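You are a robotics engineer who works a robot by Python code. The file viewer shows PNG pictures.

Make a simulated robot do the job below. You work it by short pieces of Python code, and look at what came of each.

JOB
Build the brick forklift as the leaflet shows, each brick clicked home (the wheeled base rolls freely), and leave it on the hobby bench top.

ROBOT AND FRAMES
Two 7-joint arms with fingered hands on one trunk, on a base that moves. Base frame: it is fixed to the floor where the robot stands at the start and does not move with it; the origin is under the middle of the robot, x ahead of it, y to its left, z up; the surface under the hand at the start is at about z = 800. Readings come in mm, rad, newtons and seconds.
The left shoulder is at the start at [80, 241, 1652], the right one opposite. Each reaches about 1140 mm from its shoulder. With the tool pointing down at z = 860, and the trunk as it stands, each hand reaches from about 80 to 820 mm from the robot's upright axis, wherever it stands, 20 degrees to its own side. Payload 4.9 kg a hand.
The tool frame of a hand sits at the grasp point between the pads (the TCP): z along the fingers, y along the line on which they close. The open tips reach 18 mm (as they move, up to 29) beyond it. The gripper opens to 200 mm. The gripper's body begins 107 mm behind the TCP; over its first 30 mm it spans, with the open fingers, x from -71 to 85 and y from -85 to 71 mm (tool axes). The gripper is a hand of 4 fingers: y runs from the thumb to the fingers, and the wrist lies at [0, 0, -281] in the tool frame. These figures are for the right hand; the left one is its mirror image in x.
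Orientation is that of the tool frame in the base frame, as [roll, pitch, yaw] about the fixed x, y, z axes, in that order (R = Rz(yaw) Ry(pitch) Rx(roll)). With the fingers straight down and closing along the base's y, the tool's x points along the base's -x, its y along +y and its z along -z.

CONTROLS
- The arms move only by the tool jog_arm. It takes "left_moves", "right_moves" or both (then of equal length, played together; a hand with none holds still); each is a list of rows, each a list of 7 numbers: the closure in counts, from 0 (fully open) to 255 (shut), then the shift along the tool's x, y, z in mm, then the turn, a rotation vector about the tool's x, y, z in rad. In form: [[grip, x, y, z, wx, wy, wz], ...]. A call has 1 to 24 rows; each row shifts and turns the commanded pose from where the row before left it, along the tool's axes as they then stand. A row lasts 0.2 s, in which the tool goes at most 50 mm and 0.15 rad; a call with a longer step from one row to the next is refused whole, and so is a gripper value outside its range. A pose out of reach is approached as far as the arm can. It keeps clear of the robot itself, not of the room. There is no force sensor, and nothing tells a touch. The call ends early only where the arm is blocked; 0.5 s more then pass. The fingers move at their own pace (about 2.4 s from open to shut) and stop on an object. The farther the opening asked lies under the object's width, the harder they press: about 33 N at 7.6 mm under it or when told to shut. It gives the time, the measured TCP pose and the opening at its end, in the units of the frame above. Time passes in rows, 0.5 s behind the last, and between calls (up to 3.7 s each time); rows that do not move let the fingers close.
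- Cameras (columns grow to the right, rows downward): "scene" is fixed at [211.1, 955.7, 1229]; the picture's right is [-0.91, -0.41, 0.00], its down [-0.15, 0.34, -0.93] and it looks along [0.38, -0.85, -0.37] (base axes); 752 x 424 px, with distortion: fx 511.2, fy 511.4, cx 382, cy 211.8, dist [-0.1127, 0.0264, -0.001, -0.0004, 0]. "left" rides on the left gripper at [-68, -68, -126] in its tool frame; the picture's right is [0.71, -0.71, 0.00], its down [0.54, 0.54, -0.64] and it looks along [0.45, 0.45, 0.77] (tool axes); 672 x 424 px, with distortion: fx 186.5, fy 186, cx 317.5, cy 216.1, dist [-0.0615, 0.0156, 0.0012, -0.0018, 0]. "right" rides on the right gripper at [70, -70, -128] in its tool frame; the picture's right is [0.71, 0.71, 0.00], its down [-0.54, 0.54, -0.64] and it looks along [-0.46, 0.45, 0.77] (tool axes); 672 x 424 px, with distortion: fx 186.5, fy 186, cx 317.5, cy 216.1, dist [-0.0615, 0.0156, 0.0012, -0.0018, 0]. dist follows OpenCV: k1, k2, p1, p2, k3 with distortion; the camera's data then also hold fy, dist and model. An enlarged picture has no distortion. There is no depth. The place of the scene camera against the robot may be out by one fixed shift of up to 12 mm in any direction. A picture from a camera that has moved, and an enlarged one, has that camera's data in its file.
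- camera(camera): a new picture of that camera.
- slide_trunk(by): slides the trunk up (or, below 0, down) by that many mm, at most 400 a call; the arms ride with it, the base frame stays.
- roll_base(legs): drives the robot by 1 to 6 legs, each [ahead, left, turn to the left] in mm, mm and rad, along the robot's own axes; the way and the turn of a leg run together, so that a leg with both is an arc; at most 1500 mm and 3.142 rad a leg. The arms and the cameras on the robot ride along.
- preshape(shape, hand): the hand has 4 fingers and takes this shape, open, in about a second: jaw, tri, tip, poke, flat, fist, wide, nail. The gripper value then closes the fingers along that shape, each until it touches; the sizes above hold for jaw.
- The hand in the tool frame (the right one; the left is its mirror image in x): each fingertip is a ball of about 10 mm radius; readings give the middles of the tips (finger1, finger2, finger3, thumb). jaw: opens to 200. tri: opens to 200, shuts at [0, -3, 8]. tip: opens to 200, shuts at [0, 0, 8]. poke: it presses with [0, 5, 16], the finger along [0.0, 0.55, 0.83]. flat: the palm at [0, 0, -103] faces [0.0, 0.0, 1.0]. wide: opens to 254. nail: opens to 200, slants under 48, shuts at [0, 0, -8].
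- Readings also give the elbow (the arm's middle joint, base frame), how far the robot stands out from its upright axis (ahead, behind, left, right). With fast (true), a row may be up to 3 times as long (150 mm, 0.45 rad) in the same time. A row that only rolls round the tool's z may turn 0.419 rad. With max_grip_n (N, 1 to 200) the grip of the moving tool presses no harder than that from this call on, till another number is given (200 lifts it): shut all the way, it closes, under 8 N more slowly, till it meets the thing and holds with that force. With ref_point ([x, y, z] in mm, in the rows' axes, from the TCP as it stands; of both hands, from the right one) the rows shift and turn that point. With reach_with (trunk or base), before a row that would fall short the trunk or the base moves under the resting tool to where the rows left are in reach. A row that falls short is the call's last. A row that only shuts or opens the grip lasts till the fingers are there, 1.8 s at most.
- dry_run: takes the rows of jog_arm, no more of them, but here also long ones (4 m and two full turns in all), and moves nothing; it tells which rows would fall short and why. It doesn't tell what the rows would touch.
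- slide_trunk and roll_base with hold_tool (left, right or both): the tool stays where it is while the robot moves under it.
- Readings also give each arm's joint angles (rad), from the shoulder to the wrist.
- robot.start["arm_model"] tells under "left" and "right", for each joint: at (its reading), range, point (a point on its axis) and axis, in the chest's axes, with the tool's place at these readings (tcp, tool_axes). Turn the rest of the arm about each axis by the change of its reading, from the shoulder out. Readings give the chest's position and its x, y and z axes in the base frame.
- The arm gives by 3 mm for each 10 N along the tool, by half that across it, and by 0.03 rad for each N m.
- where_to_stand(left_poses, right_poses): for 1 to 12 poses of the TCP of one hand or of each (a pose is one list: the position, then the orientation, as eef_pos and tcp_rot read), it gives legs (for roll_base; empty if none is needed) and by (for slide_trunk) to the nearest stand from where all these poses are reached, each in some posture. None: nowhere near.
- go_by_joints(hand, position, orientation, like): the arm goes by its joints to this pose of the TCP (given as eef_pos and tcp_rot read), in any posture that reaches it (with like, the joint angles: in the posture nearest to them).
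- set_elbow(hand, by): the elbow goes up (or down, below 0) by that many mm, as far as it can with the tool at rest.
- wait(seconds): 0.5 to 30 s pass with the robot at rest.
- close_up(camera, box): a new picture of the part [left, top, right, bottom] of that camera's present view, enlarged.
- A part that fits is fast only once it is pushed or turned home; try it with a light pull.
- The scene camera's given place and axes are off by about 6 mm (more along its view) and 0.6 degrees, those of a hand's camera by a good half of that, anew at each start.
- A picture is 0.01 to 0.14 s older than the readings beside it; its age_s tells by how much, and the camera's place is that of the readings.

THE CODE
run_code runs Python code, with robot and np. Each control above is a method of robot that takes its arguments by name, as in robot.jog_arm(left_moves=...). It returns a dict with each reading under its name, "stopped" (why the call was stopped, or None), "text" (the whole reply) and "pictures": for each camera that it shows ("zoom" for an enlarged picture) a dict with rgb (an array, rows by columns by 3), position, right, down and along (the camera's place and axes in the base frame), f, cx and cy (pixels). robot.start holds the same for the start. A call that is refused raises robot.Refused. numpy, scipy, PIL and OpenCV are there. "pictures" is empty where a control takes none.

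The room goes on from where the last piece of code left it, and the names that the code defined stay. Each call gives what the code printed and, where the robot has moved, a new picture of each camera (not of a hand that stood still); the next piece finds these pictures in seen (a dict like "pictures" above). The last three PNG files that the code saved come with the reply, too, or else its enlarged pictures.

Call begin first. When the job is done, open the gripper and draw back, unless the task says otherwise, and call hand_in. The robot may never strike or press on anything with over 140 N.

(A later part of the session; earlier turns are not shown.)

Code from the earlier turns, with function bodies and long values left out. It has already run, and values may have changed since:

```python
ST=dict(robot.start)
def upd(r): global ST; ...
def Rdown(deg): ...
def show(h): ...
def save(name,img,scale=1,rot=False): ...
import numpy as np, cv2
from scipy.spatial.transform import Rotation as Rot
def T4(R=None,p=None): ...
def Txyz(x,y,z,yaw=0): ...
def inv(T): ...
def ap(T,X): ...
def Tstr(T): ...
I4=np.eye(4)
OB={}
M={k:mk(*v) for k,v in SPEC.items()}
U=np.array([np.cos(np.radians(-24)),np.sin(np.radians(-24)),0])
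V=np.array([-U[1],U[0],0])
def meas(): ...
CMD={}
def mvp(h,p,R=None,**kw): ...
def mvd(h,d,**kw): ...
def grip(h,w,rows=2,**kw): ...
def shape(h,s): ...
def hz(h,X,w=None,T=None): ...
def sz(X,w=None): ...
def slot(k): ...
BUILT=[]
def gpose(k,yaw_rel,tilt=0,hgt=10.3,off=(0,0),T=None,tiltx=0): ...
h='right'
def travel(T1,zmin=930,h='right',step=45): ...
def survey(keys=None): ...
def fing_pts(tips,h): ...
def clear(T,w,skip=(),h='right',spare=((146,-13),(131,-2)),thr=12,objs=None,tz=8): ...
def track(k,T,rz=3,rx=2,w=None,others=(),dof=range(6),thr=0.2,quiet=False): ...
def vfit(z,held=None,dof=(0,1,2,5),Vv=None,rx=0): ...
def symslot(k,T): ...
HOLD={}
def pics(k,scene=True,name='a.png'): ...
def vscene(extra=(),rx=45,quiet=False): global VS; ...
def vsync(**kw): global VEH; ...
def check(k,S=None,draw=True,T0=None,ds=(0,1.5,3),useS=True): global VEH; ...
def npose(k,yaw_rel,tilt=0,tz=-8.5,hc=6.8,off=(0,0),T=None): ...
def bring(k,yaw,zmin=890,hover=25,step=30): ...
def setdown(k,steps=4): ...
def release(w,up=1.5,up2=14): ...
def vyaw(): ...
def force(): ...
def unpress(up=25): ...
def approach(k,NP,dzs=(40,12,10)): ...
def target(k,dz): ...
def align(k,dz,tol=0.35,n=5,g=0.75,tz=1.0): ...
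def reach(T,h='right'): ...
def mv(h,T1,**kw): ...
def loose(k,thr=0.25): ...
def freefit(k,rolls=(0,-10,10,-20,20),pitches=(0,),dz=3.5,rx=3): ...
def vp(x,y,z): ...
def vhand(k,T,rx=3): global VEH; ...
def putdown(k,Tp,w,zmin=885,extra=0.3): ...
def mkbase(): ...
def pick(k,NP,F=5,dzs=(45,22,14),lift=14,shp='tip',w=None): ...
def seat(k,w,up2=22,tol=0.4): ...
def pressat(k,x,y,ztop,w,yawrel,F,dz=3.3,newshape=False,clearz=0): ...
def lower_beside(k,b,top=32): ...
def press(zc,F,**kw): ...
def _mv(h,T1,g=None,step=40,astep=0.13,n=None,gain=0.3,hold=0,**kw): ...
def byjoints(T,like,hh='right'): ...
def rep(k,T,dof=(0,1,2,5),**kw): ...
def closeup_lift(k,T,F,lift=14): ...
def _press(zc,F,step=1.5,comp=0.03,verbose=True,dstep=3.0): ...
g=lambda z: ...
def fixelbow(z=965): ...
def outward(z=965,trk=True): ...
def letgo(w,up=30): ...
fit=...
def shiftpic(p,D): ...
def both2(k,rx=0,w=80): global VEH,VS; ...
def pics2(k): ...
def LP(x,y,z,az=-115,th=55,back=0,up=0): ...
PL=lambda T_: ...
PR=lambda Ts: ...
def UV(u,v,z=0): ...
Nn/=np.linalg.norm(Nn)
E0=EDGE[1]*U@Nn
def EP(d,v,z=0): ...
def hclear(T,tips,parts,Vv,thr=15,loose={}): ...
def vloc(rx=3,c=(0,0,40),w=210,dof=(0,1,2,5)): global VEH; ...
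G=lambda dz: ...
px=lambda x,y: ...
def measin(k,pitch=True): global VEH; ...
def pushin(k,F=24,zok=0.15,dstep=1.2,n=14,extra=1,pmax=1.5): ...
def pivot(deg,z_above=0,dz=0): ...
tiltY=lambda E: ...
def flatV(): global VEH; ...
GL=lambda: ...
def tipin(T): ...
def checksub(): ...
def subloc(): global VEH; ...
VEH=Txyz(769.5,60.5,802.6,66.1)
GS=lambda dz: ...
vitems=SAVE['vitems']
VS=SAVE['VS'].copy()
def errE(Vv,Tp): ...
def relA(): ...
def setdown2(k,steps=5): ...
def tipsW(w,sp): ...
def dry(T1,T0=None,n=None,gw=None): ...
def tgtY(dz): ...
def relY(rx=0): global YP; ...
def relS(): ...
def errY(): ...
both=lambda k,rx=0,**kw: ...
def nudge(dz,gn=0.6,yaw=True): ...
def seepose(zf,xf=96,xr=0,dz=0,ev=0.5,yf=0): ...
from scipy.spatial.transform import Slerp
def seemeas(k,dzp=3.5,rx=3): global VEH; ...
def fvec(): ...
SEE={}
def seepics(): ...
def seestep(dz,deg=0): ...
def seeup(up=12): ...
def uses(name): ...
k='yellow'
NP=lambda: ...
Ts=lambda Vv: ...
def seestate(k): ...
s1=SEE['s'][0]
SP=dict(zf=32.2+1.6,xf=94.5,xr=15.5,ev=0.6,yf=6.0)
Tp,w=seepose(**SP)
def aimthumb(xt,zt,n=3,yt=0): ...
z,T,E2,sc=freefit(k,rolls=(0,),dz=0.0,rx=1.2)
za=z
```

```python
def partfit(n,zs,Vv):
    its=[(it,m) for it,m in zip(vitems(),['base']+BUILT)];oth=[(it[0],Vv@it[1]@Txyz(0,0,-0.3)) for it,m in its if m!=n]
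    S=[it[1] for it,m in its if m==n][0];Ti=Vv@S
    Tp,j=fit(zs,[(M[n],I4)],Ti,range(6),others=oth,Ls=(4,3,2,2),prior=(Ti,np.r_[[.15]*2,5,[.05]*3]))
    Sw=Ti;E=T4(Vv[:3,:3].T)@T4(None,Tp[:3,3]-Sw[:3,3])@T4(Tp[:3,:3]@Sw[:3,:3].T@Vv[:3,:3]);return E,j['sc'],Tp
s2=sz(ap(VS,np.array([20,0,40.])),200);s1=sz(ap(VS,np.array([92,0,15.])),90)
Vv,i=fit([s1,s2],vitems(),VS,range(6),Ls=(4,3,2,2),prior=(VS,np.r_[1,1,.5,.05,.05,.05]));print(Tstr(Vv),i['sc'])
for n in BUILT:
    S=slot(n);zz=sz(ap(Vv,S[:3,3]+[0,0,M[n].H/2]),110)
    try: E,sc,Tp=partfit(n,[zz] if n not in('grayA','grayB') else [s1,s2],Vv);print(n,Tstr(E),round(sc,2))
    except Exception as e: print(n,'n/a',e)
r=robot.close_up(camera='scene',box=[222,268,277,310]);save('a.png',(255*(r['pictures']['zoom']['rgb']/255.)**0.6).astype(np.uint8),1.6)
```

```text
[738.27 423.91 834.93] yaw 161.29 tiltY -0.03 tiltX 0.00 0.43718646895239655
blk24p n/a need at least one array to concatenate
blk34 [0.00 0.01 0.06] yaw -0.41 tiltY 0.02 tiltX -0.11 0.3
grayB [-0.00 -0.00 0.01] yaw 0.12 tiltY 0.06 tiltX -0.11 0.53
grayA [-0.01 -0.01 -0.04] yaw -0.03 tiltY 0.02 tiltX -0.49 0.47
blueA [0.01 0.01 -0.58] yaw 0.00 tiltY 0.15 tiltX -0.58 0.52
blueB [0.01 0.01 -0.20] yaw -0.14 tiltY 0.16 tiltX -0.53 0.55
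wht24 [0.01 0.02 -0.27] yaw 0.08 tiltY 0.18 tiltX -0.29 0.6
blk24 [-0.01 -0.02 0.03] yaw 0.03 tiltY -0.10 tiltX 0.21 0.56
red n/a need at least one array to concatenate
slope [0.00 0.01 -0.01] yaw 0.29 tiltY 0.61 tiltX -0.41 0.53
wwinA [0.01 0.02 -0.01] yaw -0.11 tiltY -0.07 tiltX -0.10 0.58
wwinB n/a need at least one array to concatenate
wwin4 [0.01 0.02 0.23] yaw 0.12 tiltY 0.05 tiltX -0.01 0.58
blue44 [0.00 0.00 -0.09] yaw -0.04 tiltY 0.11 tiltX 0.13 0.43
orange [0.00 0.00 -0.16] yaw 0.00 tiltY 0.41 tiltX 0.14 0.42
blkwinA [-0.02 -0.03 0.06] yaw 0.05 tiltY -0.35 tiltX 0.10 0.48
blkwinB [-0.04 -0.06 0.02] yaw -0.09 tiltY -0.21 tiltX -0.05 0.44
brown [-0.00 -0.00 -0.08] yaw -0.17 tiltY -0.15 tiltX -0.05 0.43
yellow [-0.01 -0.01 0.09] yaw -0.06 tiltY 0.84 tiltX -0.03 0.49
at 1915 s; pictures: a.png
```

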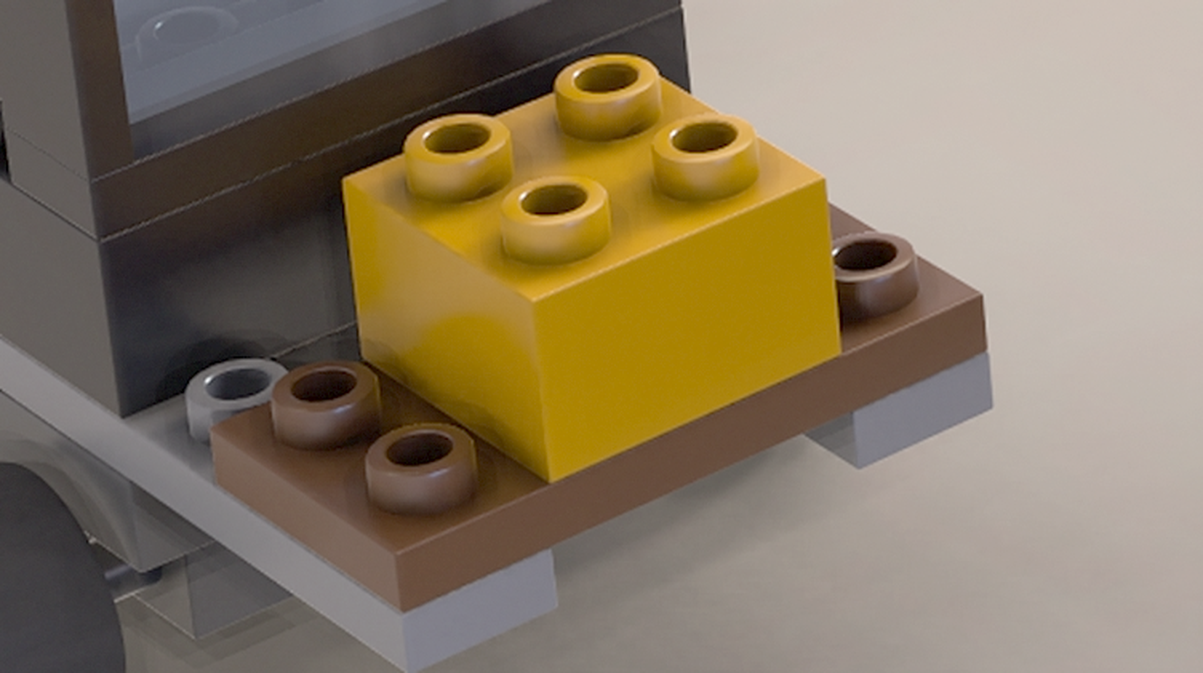

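```python
BUILT.remove('yellow');k='yellow'
SP=dict(zf=32.2+1.3,xf=91.0,xr=15.5,ev=0.0,yf=1.0);Tp,w=seepose(**SP);grip(h,w+1.0,rows=3)
mv(h,seepose(dz=85,**SP)[0],step=15);seemeas(k,0.0,rx=4)
mv(h,seepose(dz=30,**SP)[0],step=10,gain=0);seemeas(k,0.0)
mv(h,seepose(dz=9,**SP)[0],step=5,gain=0);seemeas(k,0.0)
aimthumb(91.0,48.5,yt=1.0);SEE.clear();SEE['dz']=0
for i in range(14):
    seestep(2.0,-0.4 if SEE.get('pitch',0)>1.5 else (0.4 if (SEE.get('pitch',0)<0.2 and SEE.get('F',0)>8) else 0));E=seestate(k)
    if SEE['F']>46 or SEE['pitch']>3.5 or np.hypot(*E[:2,3])>0.9: break
upd(robot.wait(seconds=1.0));seestate(k)
seeup(14);SEE.pop('V');vsync(extra=[(M[k],VS@HOLD['S'])]);E=seestate(k);z2=seemeas(k,0.0)
z,T,E2,sc=freefit(k,rolls=(0,),dz=0.0,rx=1.2)
save('a.png',np.hstack([g(SEE['s'][0]),g(z)]))
```

```text
grip 65.04082341338643 -> 63.8 [-0.3, 41.5, 7.4] [-0.1, -42.1, 8.7]
veh [735.93 424.73 834.26] yaw 161.06  sc 0.43 finger [ 15.4    2.05 165.45] thumb [ 89.92   3.17 127.56]
veh [734.88 426.36 834.01] yaw 161.34  sc 0.45 finger [ 14.71   1.44 110.45] thumb [89.25  1.86 72.58]
veh [735.86 424.76 834.77] yaw 161.15  sc 0.44 finger [17.67 -0.83 88.45] thumb [92.2   0.2  50.58]
veh [735.58 425.12 834.27] yaw 161.17  sc 0.45 finger [16.45 -0.03 86.88] thumb [90.98  0.97 49.01]
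t1921 z907.6 F [-5.  5.  1.] | [-0.13 0.01 0.08] yaw 0.21 tiltY 1.18 tiltX -0.25 sc 0.47 0.42 pitch -0.11 roll [ 0.5 -0.1]
t1922 z905.6 F [ 9.  4. -2.] | [-0.13 0.01 0.07] yaw 0.26 tiltY 1.23 tiltX -0.25 sc 0.47 0.43 pitch -0.14 roll [ 1.1 -0.1]
t1923 z903.6 F [4. 8. 1.] | [-0.13 0.01 0.08] yaw 0.24 tiltY 1.29 tiltX -0.23 sc 0.50 0.43 pitch 0.26 roll [ 0.1 -0.2]
t1924 z901.6 F [-4.  3.  7.] | [-0.05 0.01 0.07] yaw 0.18 tiltY 1.18 tiltX -0.24 sc 0.49 0.43 pitch 0.78 roll [-1.6 -0.1]
t1924 z899.6 F [-6.  3. 14.] | [-0.02 -0.03 0.28] yaw -0.15 tiltY 0.02 tiltX -0.26 sc 0.53 0.35 pitch 1.37 roll [-3.2  0.1]
t1926 z897.6 F [-7.  7. 16.] | [-0.12 0.03 -0.02] yaw 0.10 tiltY 0.63 tiltX -0.38 sc 0.52 0.43 pitch -0.11 roll [-1.9 -0.6]
t1927 z895.6 F [-7.  3. 22.] | [-0.05 0.02 0.01] yaw 0.07 tiltY 0.67 tiltX -0.35 sc 0.52 0.43 pitch 0.33 roll [-2.  -0.3]
t1928 z893.6 F [-16.  -0.  29.] | [-0.01 0.01 0.05] yaw -0.01 tiltY 0.52 tiltX -0.28 sc 0.54 0.41 pitch 0.47 roll [-3.2 -0.2]
t1929 z891.6 F [-21.  -1.  38.] | [0.07 0.01 0.03] yaw -0.08 tiltY 0.35 tiltX -0.29 sc 0.53 0.42 pitch 0.51 roll [-4.2 -0.2]
t1929 z889.6 F [-18.  -1.  45.] | [0.07 0.01 -0.01] yaw -0.04 tiltY 0.37 tiltX -0.35 sc 0.52 0.43 pitch 0.59 roll [-2.7 -0.1]
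t1930 z887.6 F [-24.  -2.  53.] | [-0.01 0.01 0.02] yaw 0.12 tiltY 0.54 tiltX -0.27 sc 0.50 0.42 pitch 1.09 roll [-4.1  0.1]
t1931 z887.6 F [-24.  -3.  54.] | [-0.01 0.02 -0.07] yaw 0.19 tiltY 0.53 tiltX -0.31 sc 0.51 0.42 pitch 0.97 roll [-3.4  0.1]
scene veh [734.68 425.64 834.80] yaw 161.77 tilt moved [ 4.32 -0.59] 0.42
t1936 z916.7 F [-2.  4.  1.] | [0.00 0.00 0.02] yaw 0.17 tiltY 0.61 tiltX -0.16 sc 0.47 0.43 pitch -0.13 roll [ 0.6 -0.2]
veh [730.87 427.09 834.38] yaw 161.83  sc 0.46 finger [ 9.74  0.45 94.44] thumb [85.47  0.27 56.96]
free yellow [-0.08 0.09 -0.17] yaw 0.08 tiltY 0.17 tiltX -0.20 0.39
at 1936 s; pictures: scene, right, a.png
```

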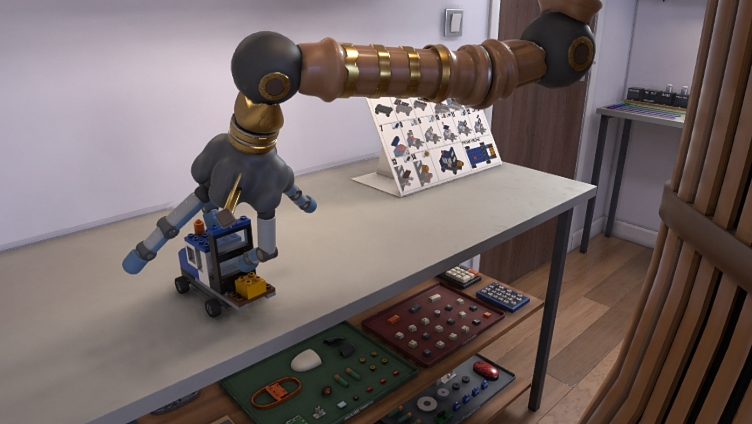

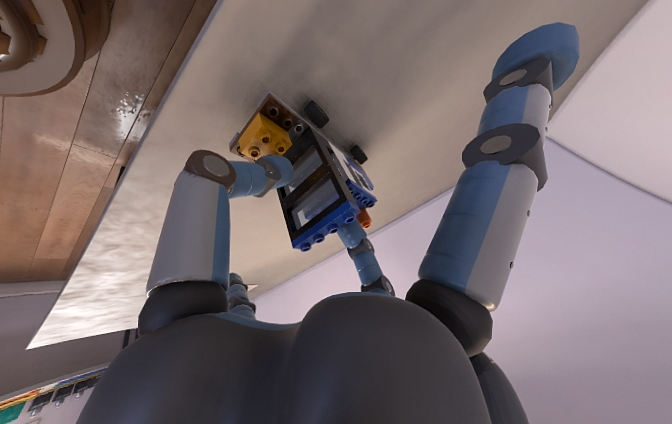

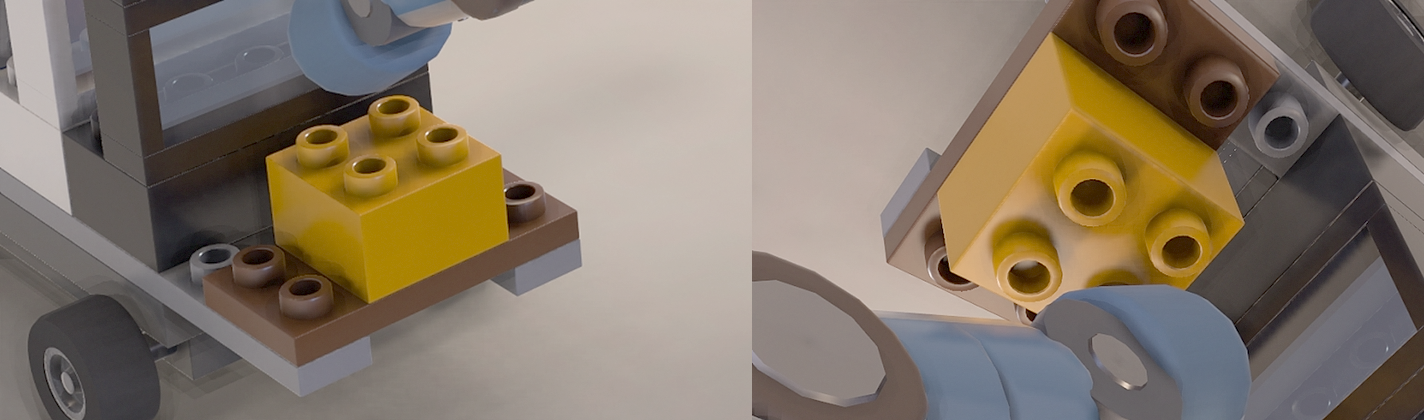

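```python
BUILT.append('yellow')
mvd(h,8*VEH[:3,0]+[0,0,6],step=4);mvd(h,[0,0,115],step=14);vsync()
mvp(h,[735,250,1020],Rdown(-60),step=30,astep=0.12);shape(h,'jaw');grip(h,40,rows=3,max_grip_n=200)
def viewpose(xy,psi,zt=838):
    c=vp(xy[0],xy[1],0);R=Rdown(psi);p=c-R@np.array([70,-70,-128.]);p[2]=zt;return T4(R,p)
TA=viewpose((25,195),-43);tj=[[30,0,8],[0,30,8],[-30,0,8],[0,-30,8]]
print(TA[:3,3],hclear(TA,tj,BUILT,VEH,thr=60))
mv(h,T4(None,[0,0,150])@TA,step=30,astep=0.12);mv(h,TA,step=20);show(h)
zA=hz(h,vp(20,20,35),200);Vv,i=vfit([zA],None,rx=4);VEH=Vv;print(Tstr(Vv),i['sc'])
zA1=hz(h,vp(-20,32,20),105);zA2=hz(h,vp(70,32,15),105);zA3=hz(h,vp(10,32,75),115)
save('a.png',np.vstack([np.hstack([g(zA),g(zA3)]),np.hstack([g(zA1),g(zA2)])]))
```

```text
scene veh [734.66 425.69 834.80] yaw 161.78 tilt moved [ 0.04 -0.04] 0.45
grip 40 -> 39.6 [0.5, 29.6, 7.8] [0.0, -29.5, 7.8]
[746.28 250.93 838.  ] {'s+:bench': 16.9, 'f:bench': 16.9, 's-:bench': 16.9, 't:bench': 16.9}
!! off right [-2.4   2.88  2.1   0.    0.    0.  ]
right [750.  251.4 835.9] [ -0.09   0.06 -43.23] open 39.6 q [-0.05  0.18  0.27  1.33 -0.04 -1.5  -0.6 ] t 1949.9
[734.37 425.81 834.29] yaw 161.68 tiltY 0.00 tiltX 0.00 0.3943833154469284
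at 1950 s; pictures: scene, right, a.png
```

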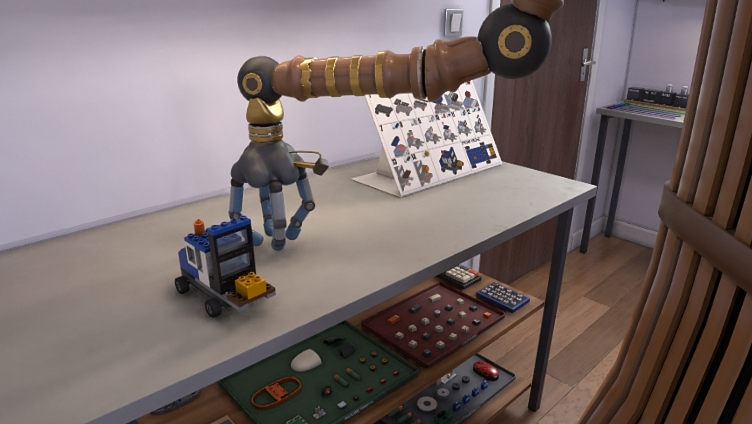

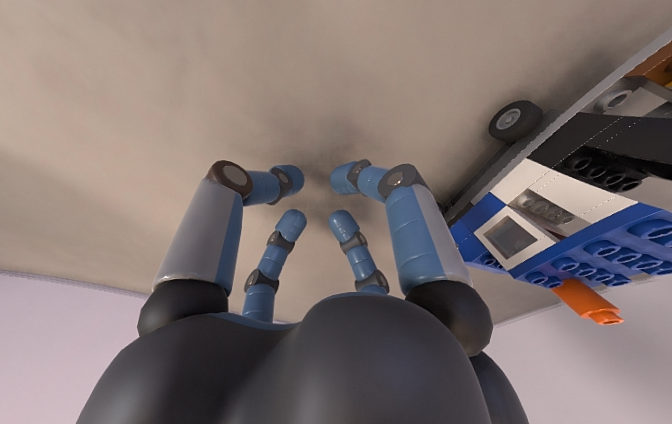

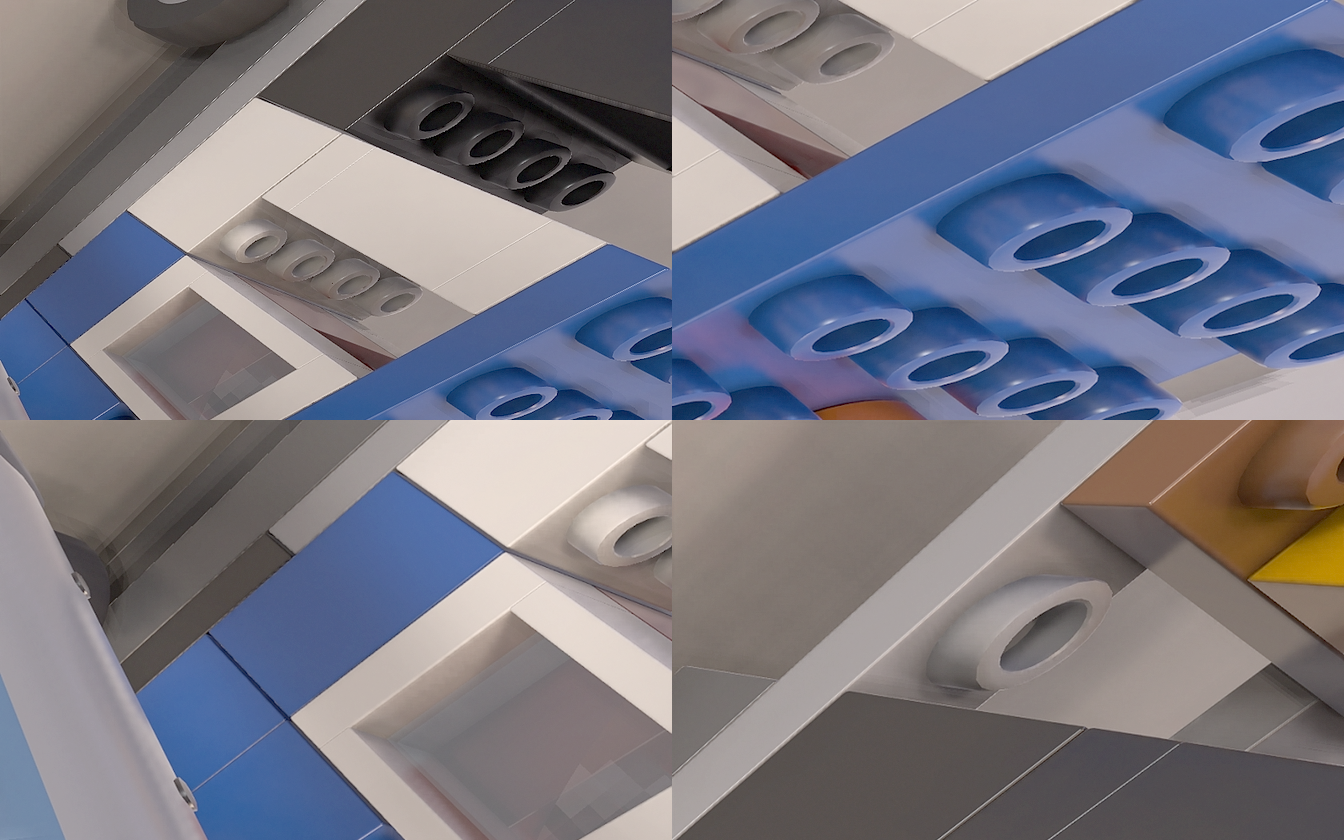

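```python
mvd(h,[0,0,110],step=20)
TB=viewpose((-215,90),-160,zt=860);print(TB[:3,3],TB[:3,3]@U,TB[:3,3]@V,hclear(TB,tj,BUILT,VEH,thr=60),reach(TB,h))
T0=CMD[h].copy();T1=T4(None,[0,0,90])@TB;sl=Slerp([0,1],Rot.from_matrix([T0[:3,:3],T1[:3,:3]]));ok=True
for s in np.linspace(0,1,7):
    c=hclear(T4(sl(s).as_matrix(),T0[:3,3]*(1-s)+T1[:3,3]*s),tj,BUILT,VEH,thr=40);ok&=not c;print(c,end=' ')
d=dry(T1,n=14);print(d)
assert ok and d.startswith('every') and TB[:3,3]@V>400
mv(h,T1,step=20,astep=0.12);mv(h,TB,step=15);show(h)
zA=hz(h,vp(-10,0,50),220);Vv,i=vfit([zA],None,rx=4);VEH=Vv;print(Tstr(Vv),i['sc'])
zA1=hz(h,vp(-64,10,15),120);zA2=hz(h,vp(48,10,85),120);zA3=hz(h,vp(-28,0,68),110)
save('a.png',np.vstack([np.hstack([g(zA),g(zA3)]),np.hstack([g(zA1),g(zA2)])]))
```

```text
[868.35 183.08 860.  ] 718.81642240252 520.4394267681935 {'s+:bench': 38.9, 'f:bench': 38.9, 's-:bench': 38.9, 't:bench': 38.9} 797.284716997831
{} {} {} {} {} {} {} every row is in reach
right fingertips at the last pose, as now bent (base frame): [[894.0, 194.0, 944.0], [877.0, 155.0, 944.0], [839.0, 173.0, 944.0], [856.0, 212.0, 944.0]]
right [868.4 182.7 860.2] [  -0.03    0.17 -159.72] open 39.6 q [-0.02  0.48  0.61  1.02 -0.27 -1.42  1.15] t 1957.4
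[729.57 433.08 826.14] yaw 160.74 tiltY 0.00 tiltX 0.00 0.4533290661899061
at 1957 s; pictures: scene, right, a.png
```

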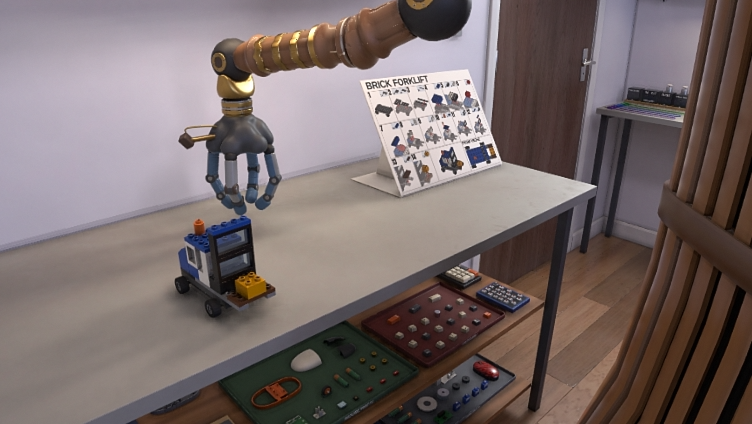

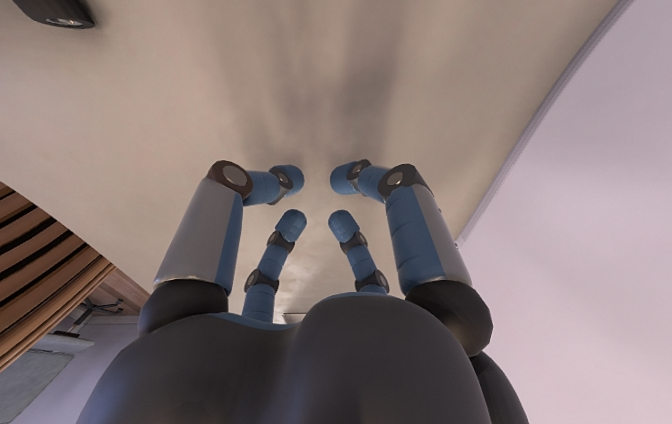

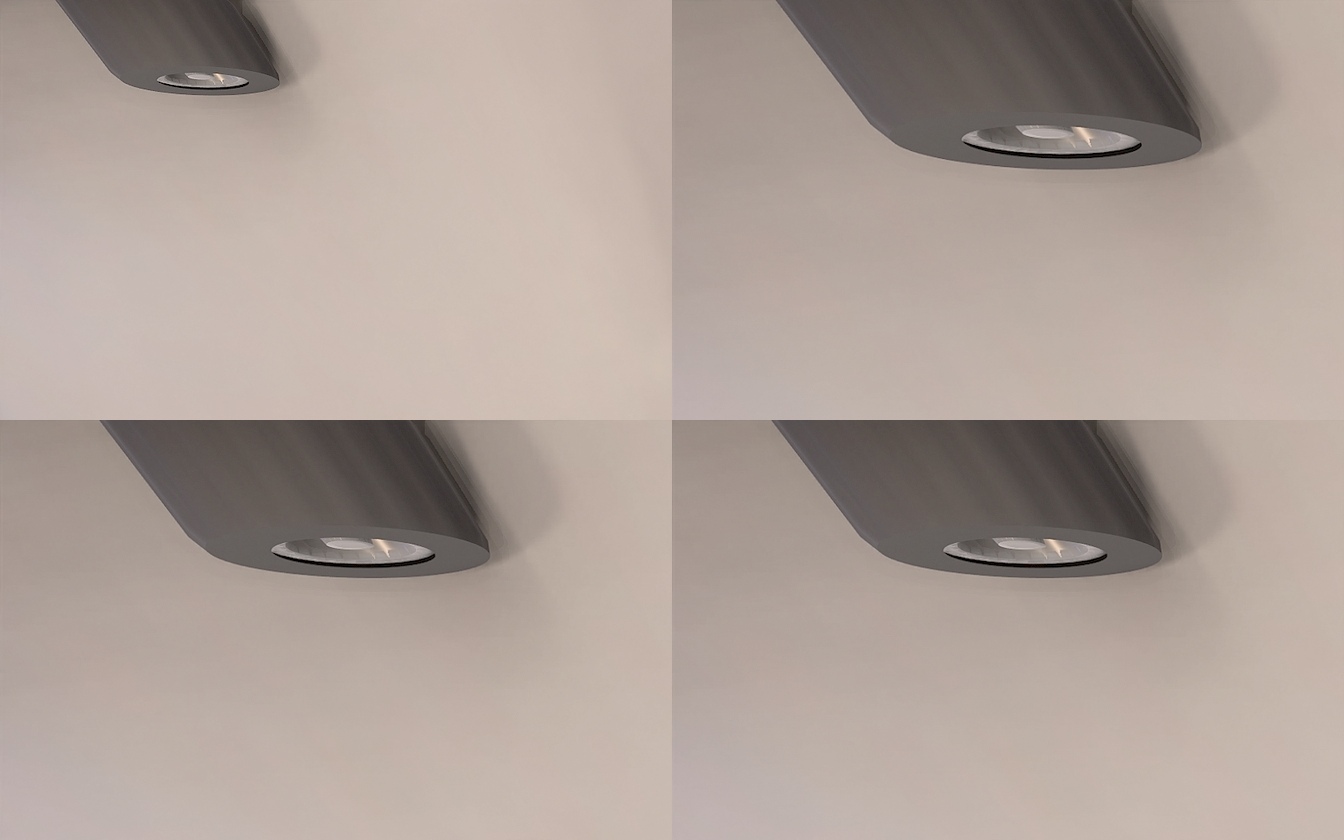

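```python
vsync()
TB=T4(Rdown(-200),[855,255,860]);print(hclear(TB,tj,BUILT,VEH,thr=60));d=dry(TB);print(d);assert d.startswith('every')
mv(h,TB,step=15,astep=0.12);show(h)
zA=hz(h,vp(-10,0,50),220)
zA1=hz(h,vp(-64,10,15),120);zA2=hz(h,vp(48,10,85),120);zA3=hz(h,vp(-28,0,68),110)
save('a.png',np.vstack([np.hstack([g(zA),g(zA3)]),np.hstack([g(zA1),g(zA2)])]))
```

```text
scene veh [734.63 425.70 834.80] yaw 161.78 tilt moved [ 0.03 -0.01] 0.45
{'s+:bench': 38.9, 'f:bench': 38.9, 's-:bench': 38.9, 't:bench': 38.9}
every row is in reach
right fingertips at the last pose, as now bent (base frame): [[882.0, 245.0, 852.0], [843.0, 227.0, 852.0], [826.0, 265.0, 852.0], [864.0, 284.0, 852.0]]
right [852.4 257.7 859.8] [  0.03   0.46 159.89] open 39.6 q [-0.21  0.49  0.72  1.03 -0.32 -1.41  1.94] t 1959.1
at 1959 s; pictures: scene, right, a.png
```

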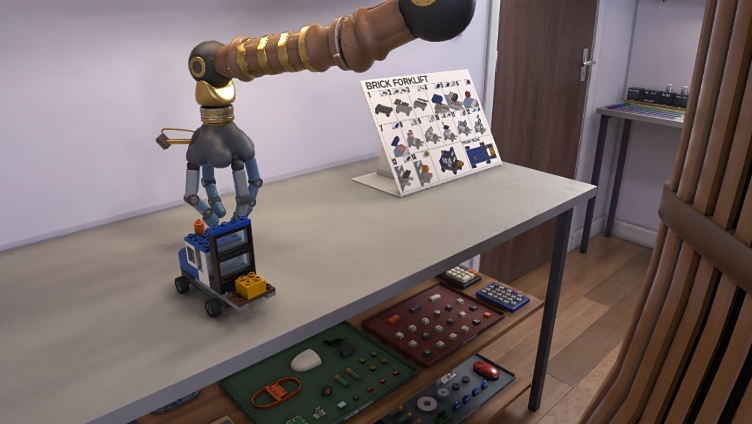

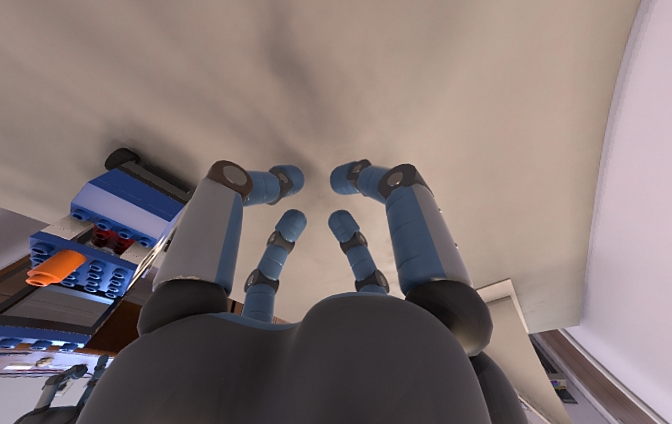

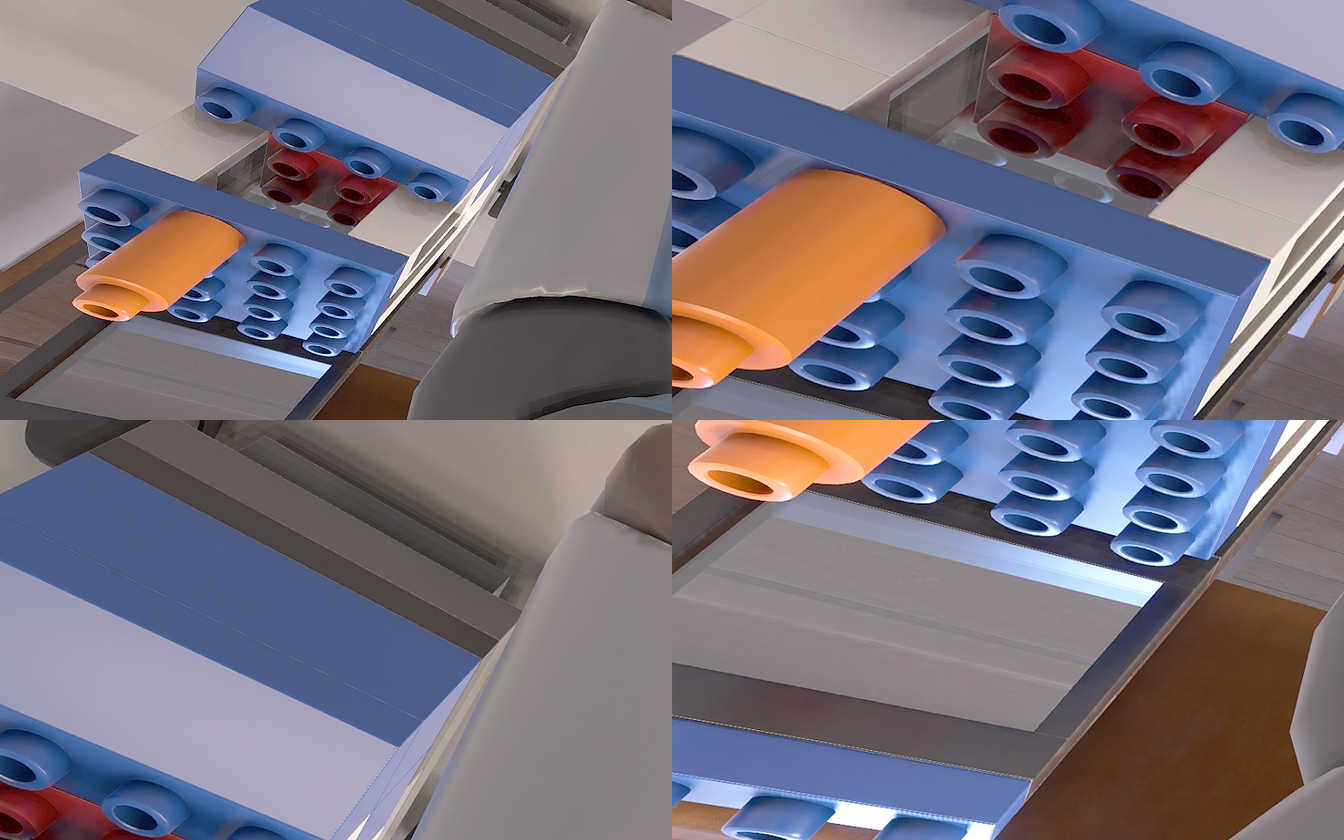

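```python
mvd(h,[10,-20,170],step=25)
mvp(h,[700,130,1080],Rdown(-110),step=30,astep=0.13);mvp(h,[520,40,1100],Rdown(-20),step=30,astep=0.13)
grip(h,200,rows=4,max_grip_n=200);show(h)
vsync();V1=VS.copy();upd(robot.wait(seconds=10));vsync();print('drift',(inv(V1)@VS)[:3,3],'centre from edge',VS[:3,3]@Nn-E0)
r=robot.camera(camera='left');save('b.png',r['pictures']['left']['rgb']);print(ST['left_eef_pos'],ST['left_shape'],ST['left_opening'],ST['left_tcp_rot'])
save('a.png',g(sz(ap(VS,np.array([25,0,40.])),290)),1.6)
```

```text
grip 200 -> 199.3 [-0.2, 109.4, 7.7] [-0.5, -109.9, 7.8]
right [ 519.7   38.6 1100.1] [ -0.21   0.   -19.92] open 199.3 q [-1.12  0.59  2.17  2.44 -0.54 -2.01 -2.19] t 1970.5
scene veh [734.64 425.70 834.80] yaw 161.77 tilt moved [-0.02  0.  ] 0.46
scene veh [734.64 425.70 834.80] yaw 161.78 tilt moved [ 0. -0.] 0.46
drift [ 0. -0.  0.] centre from edge 161.07149615473634
[-114.8, 661.2, 829.4] poke 0.0 [-3.141, 0.002, 1.992]
at 1981 s; pictures: scene, right, b.png, a.png
```

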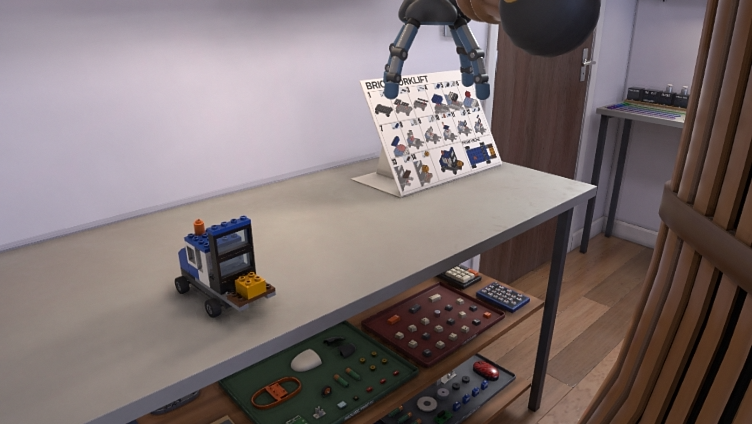

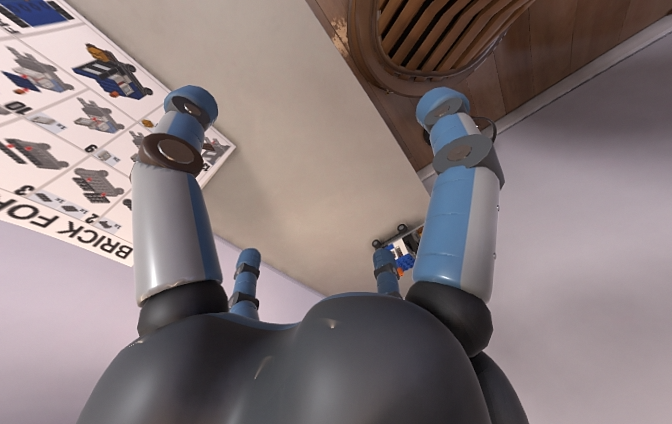

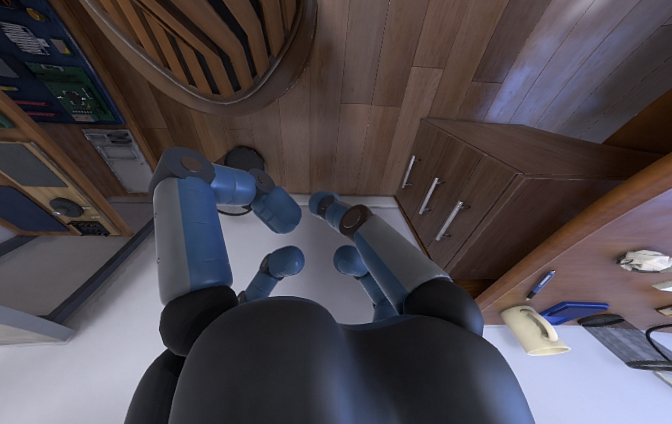

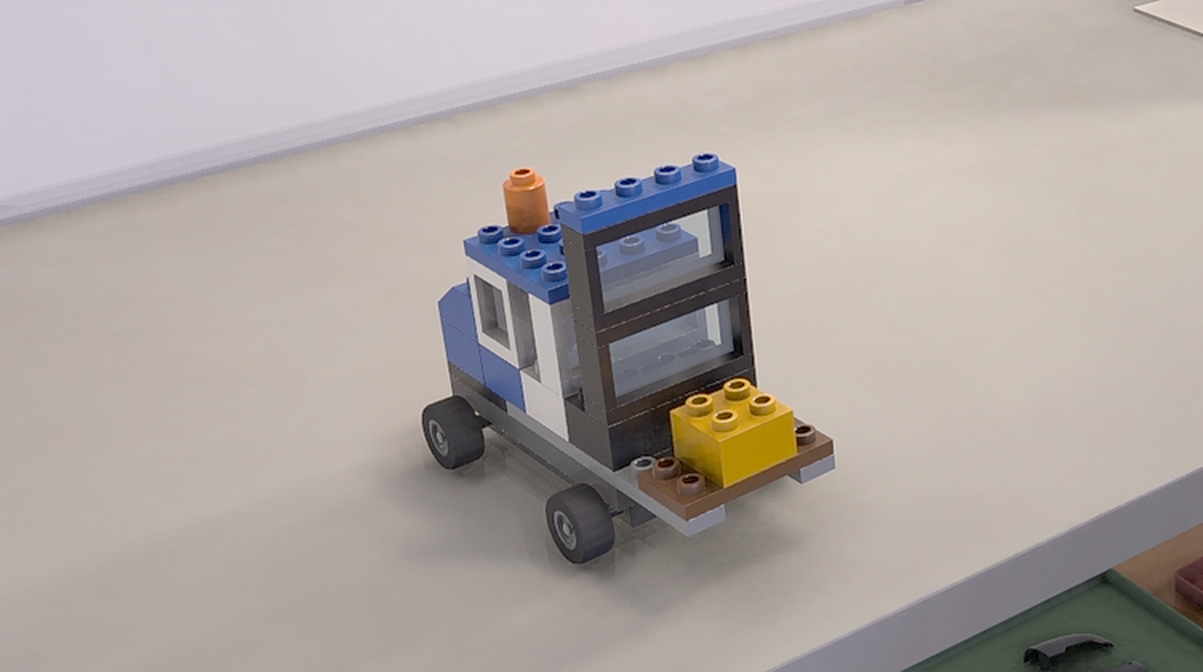

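```python
shape('left','jaw'); print(ST['left_opening'],ST['right_opening']); vsync()
save('a.png',robot.camera(camera='scene')['pictures']['scene']['rgb'])
```

```text
188.2 199.3
scene veh [734.64 425.70 834.80] yaw 161.77 tilt moved [0. 0.] 0.46
at 1982 s; pictures: scene, left, a.png
```

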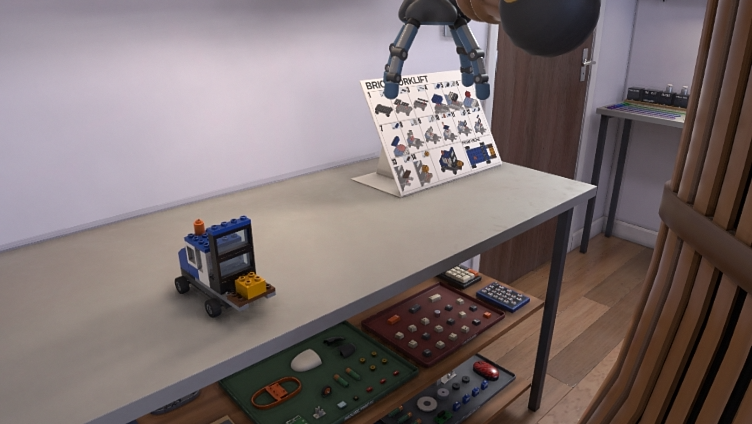

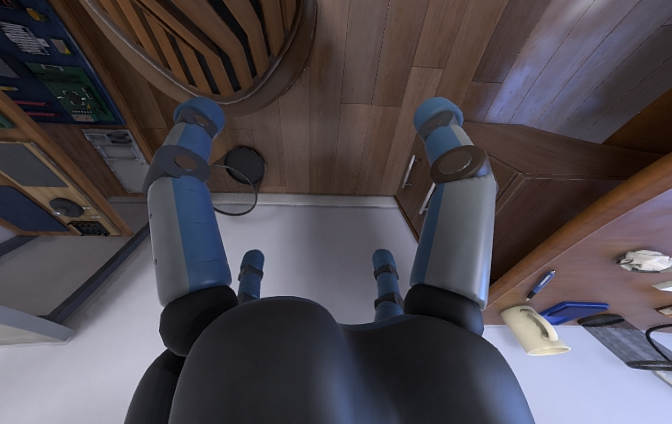

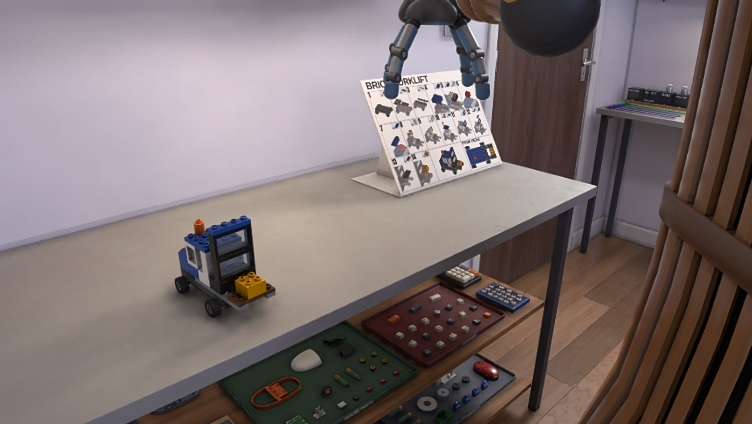

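Request:
hand_in()

```text
Handed in.
```

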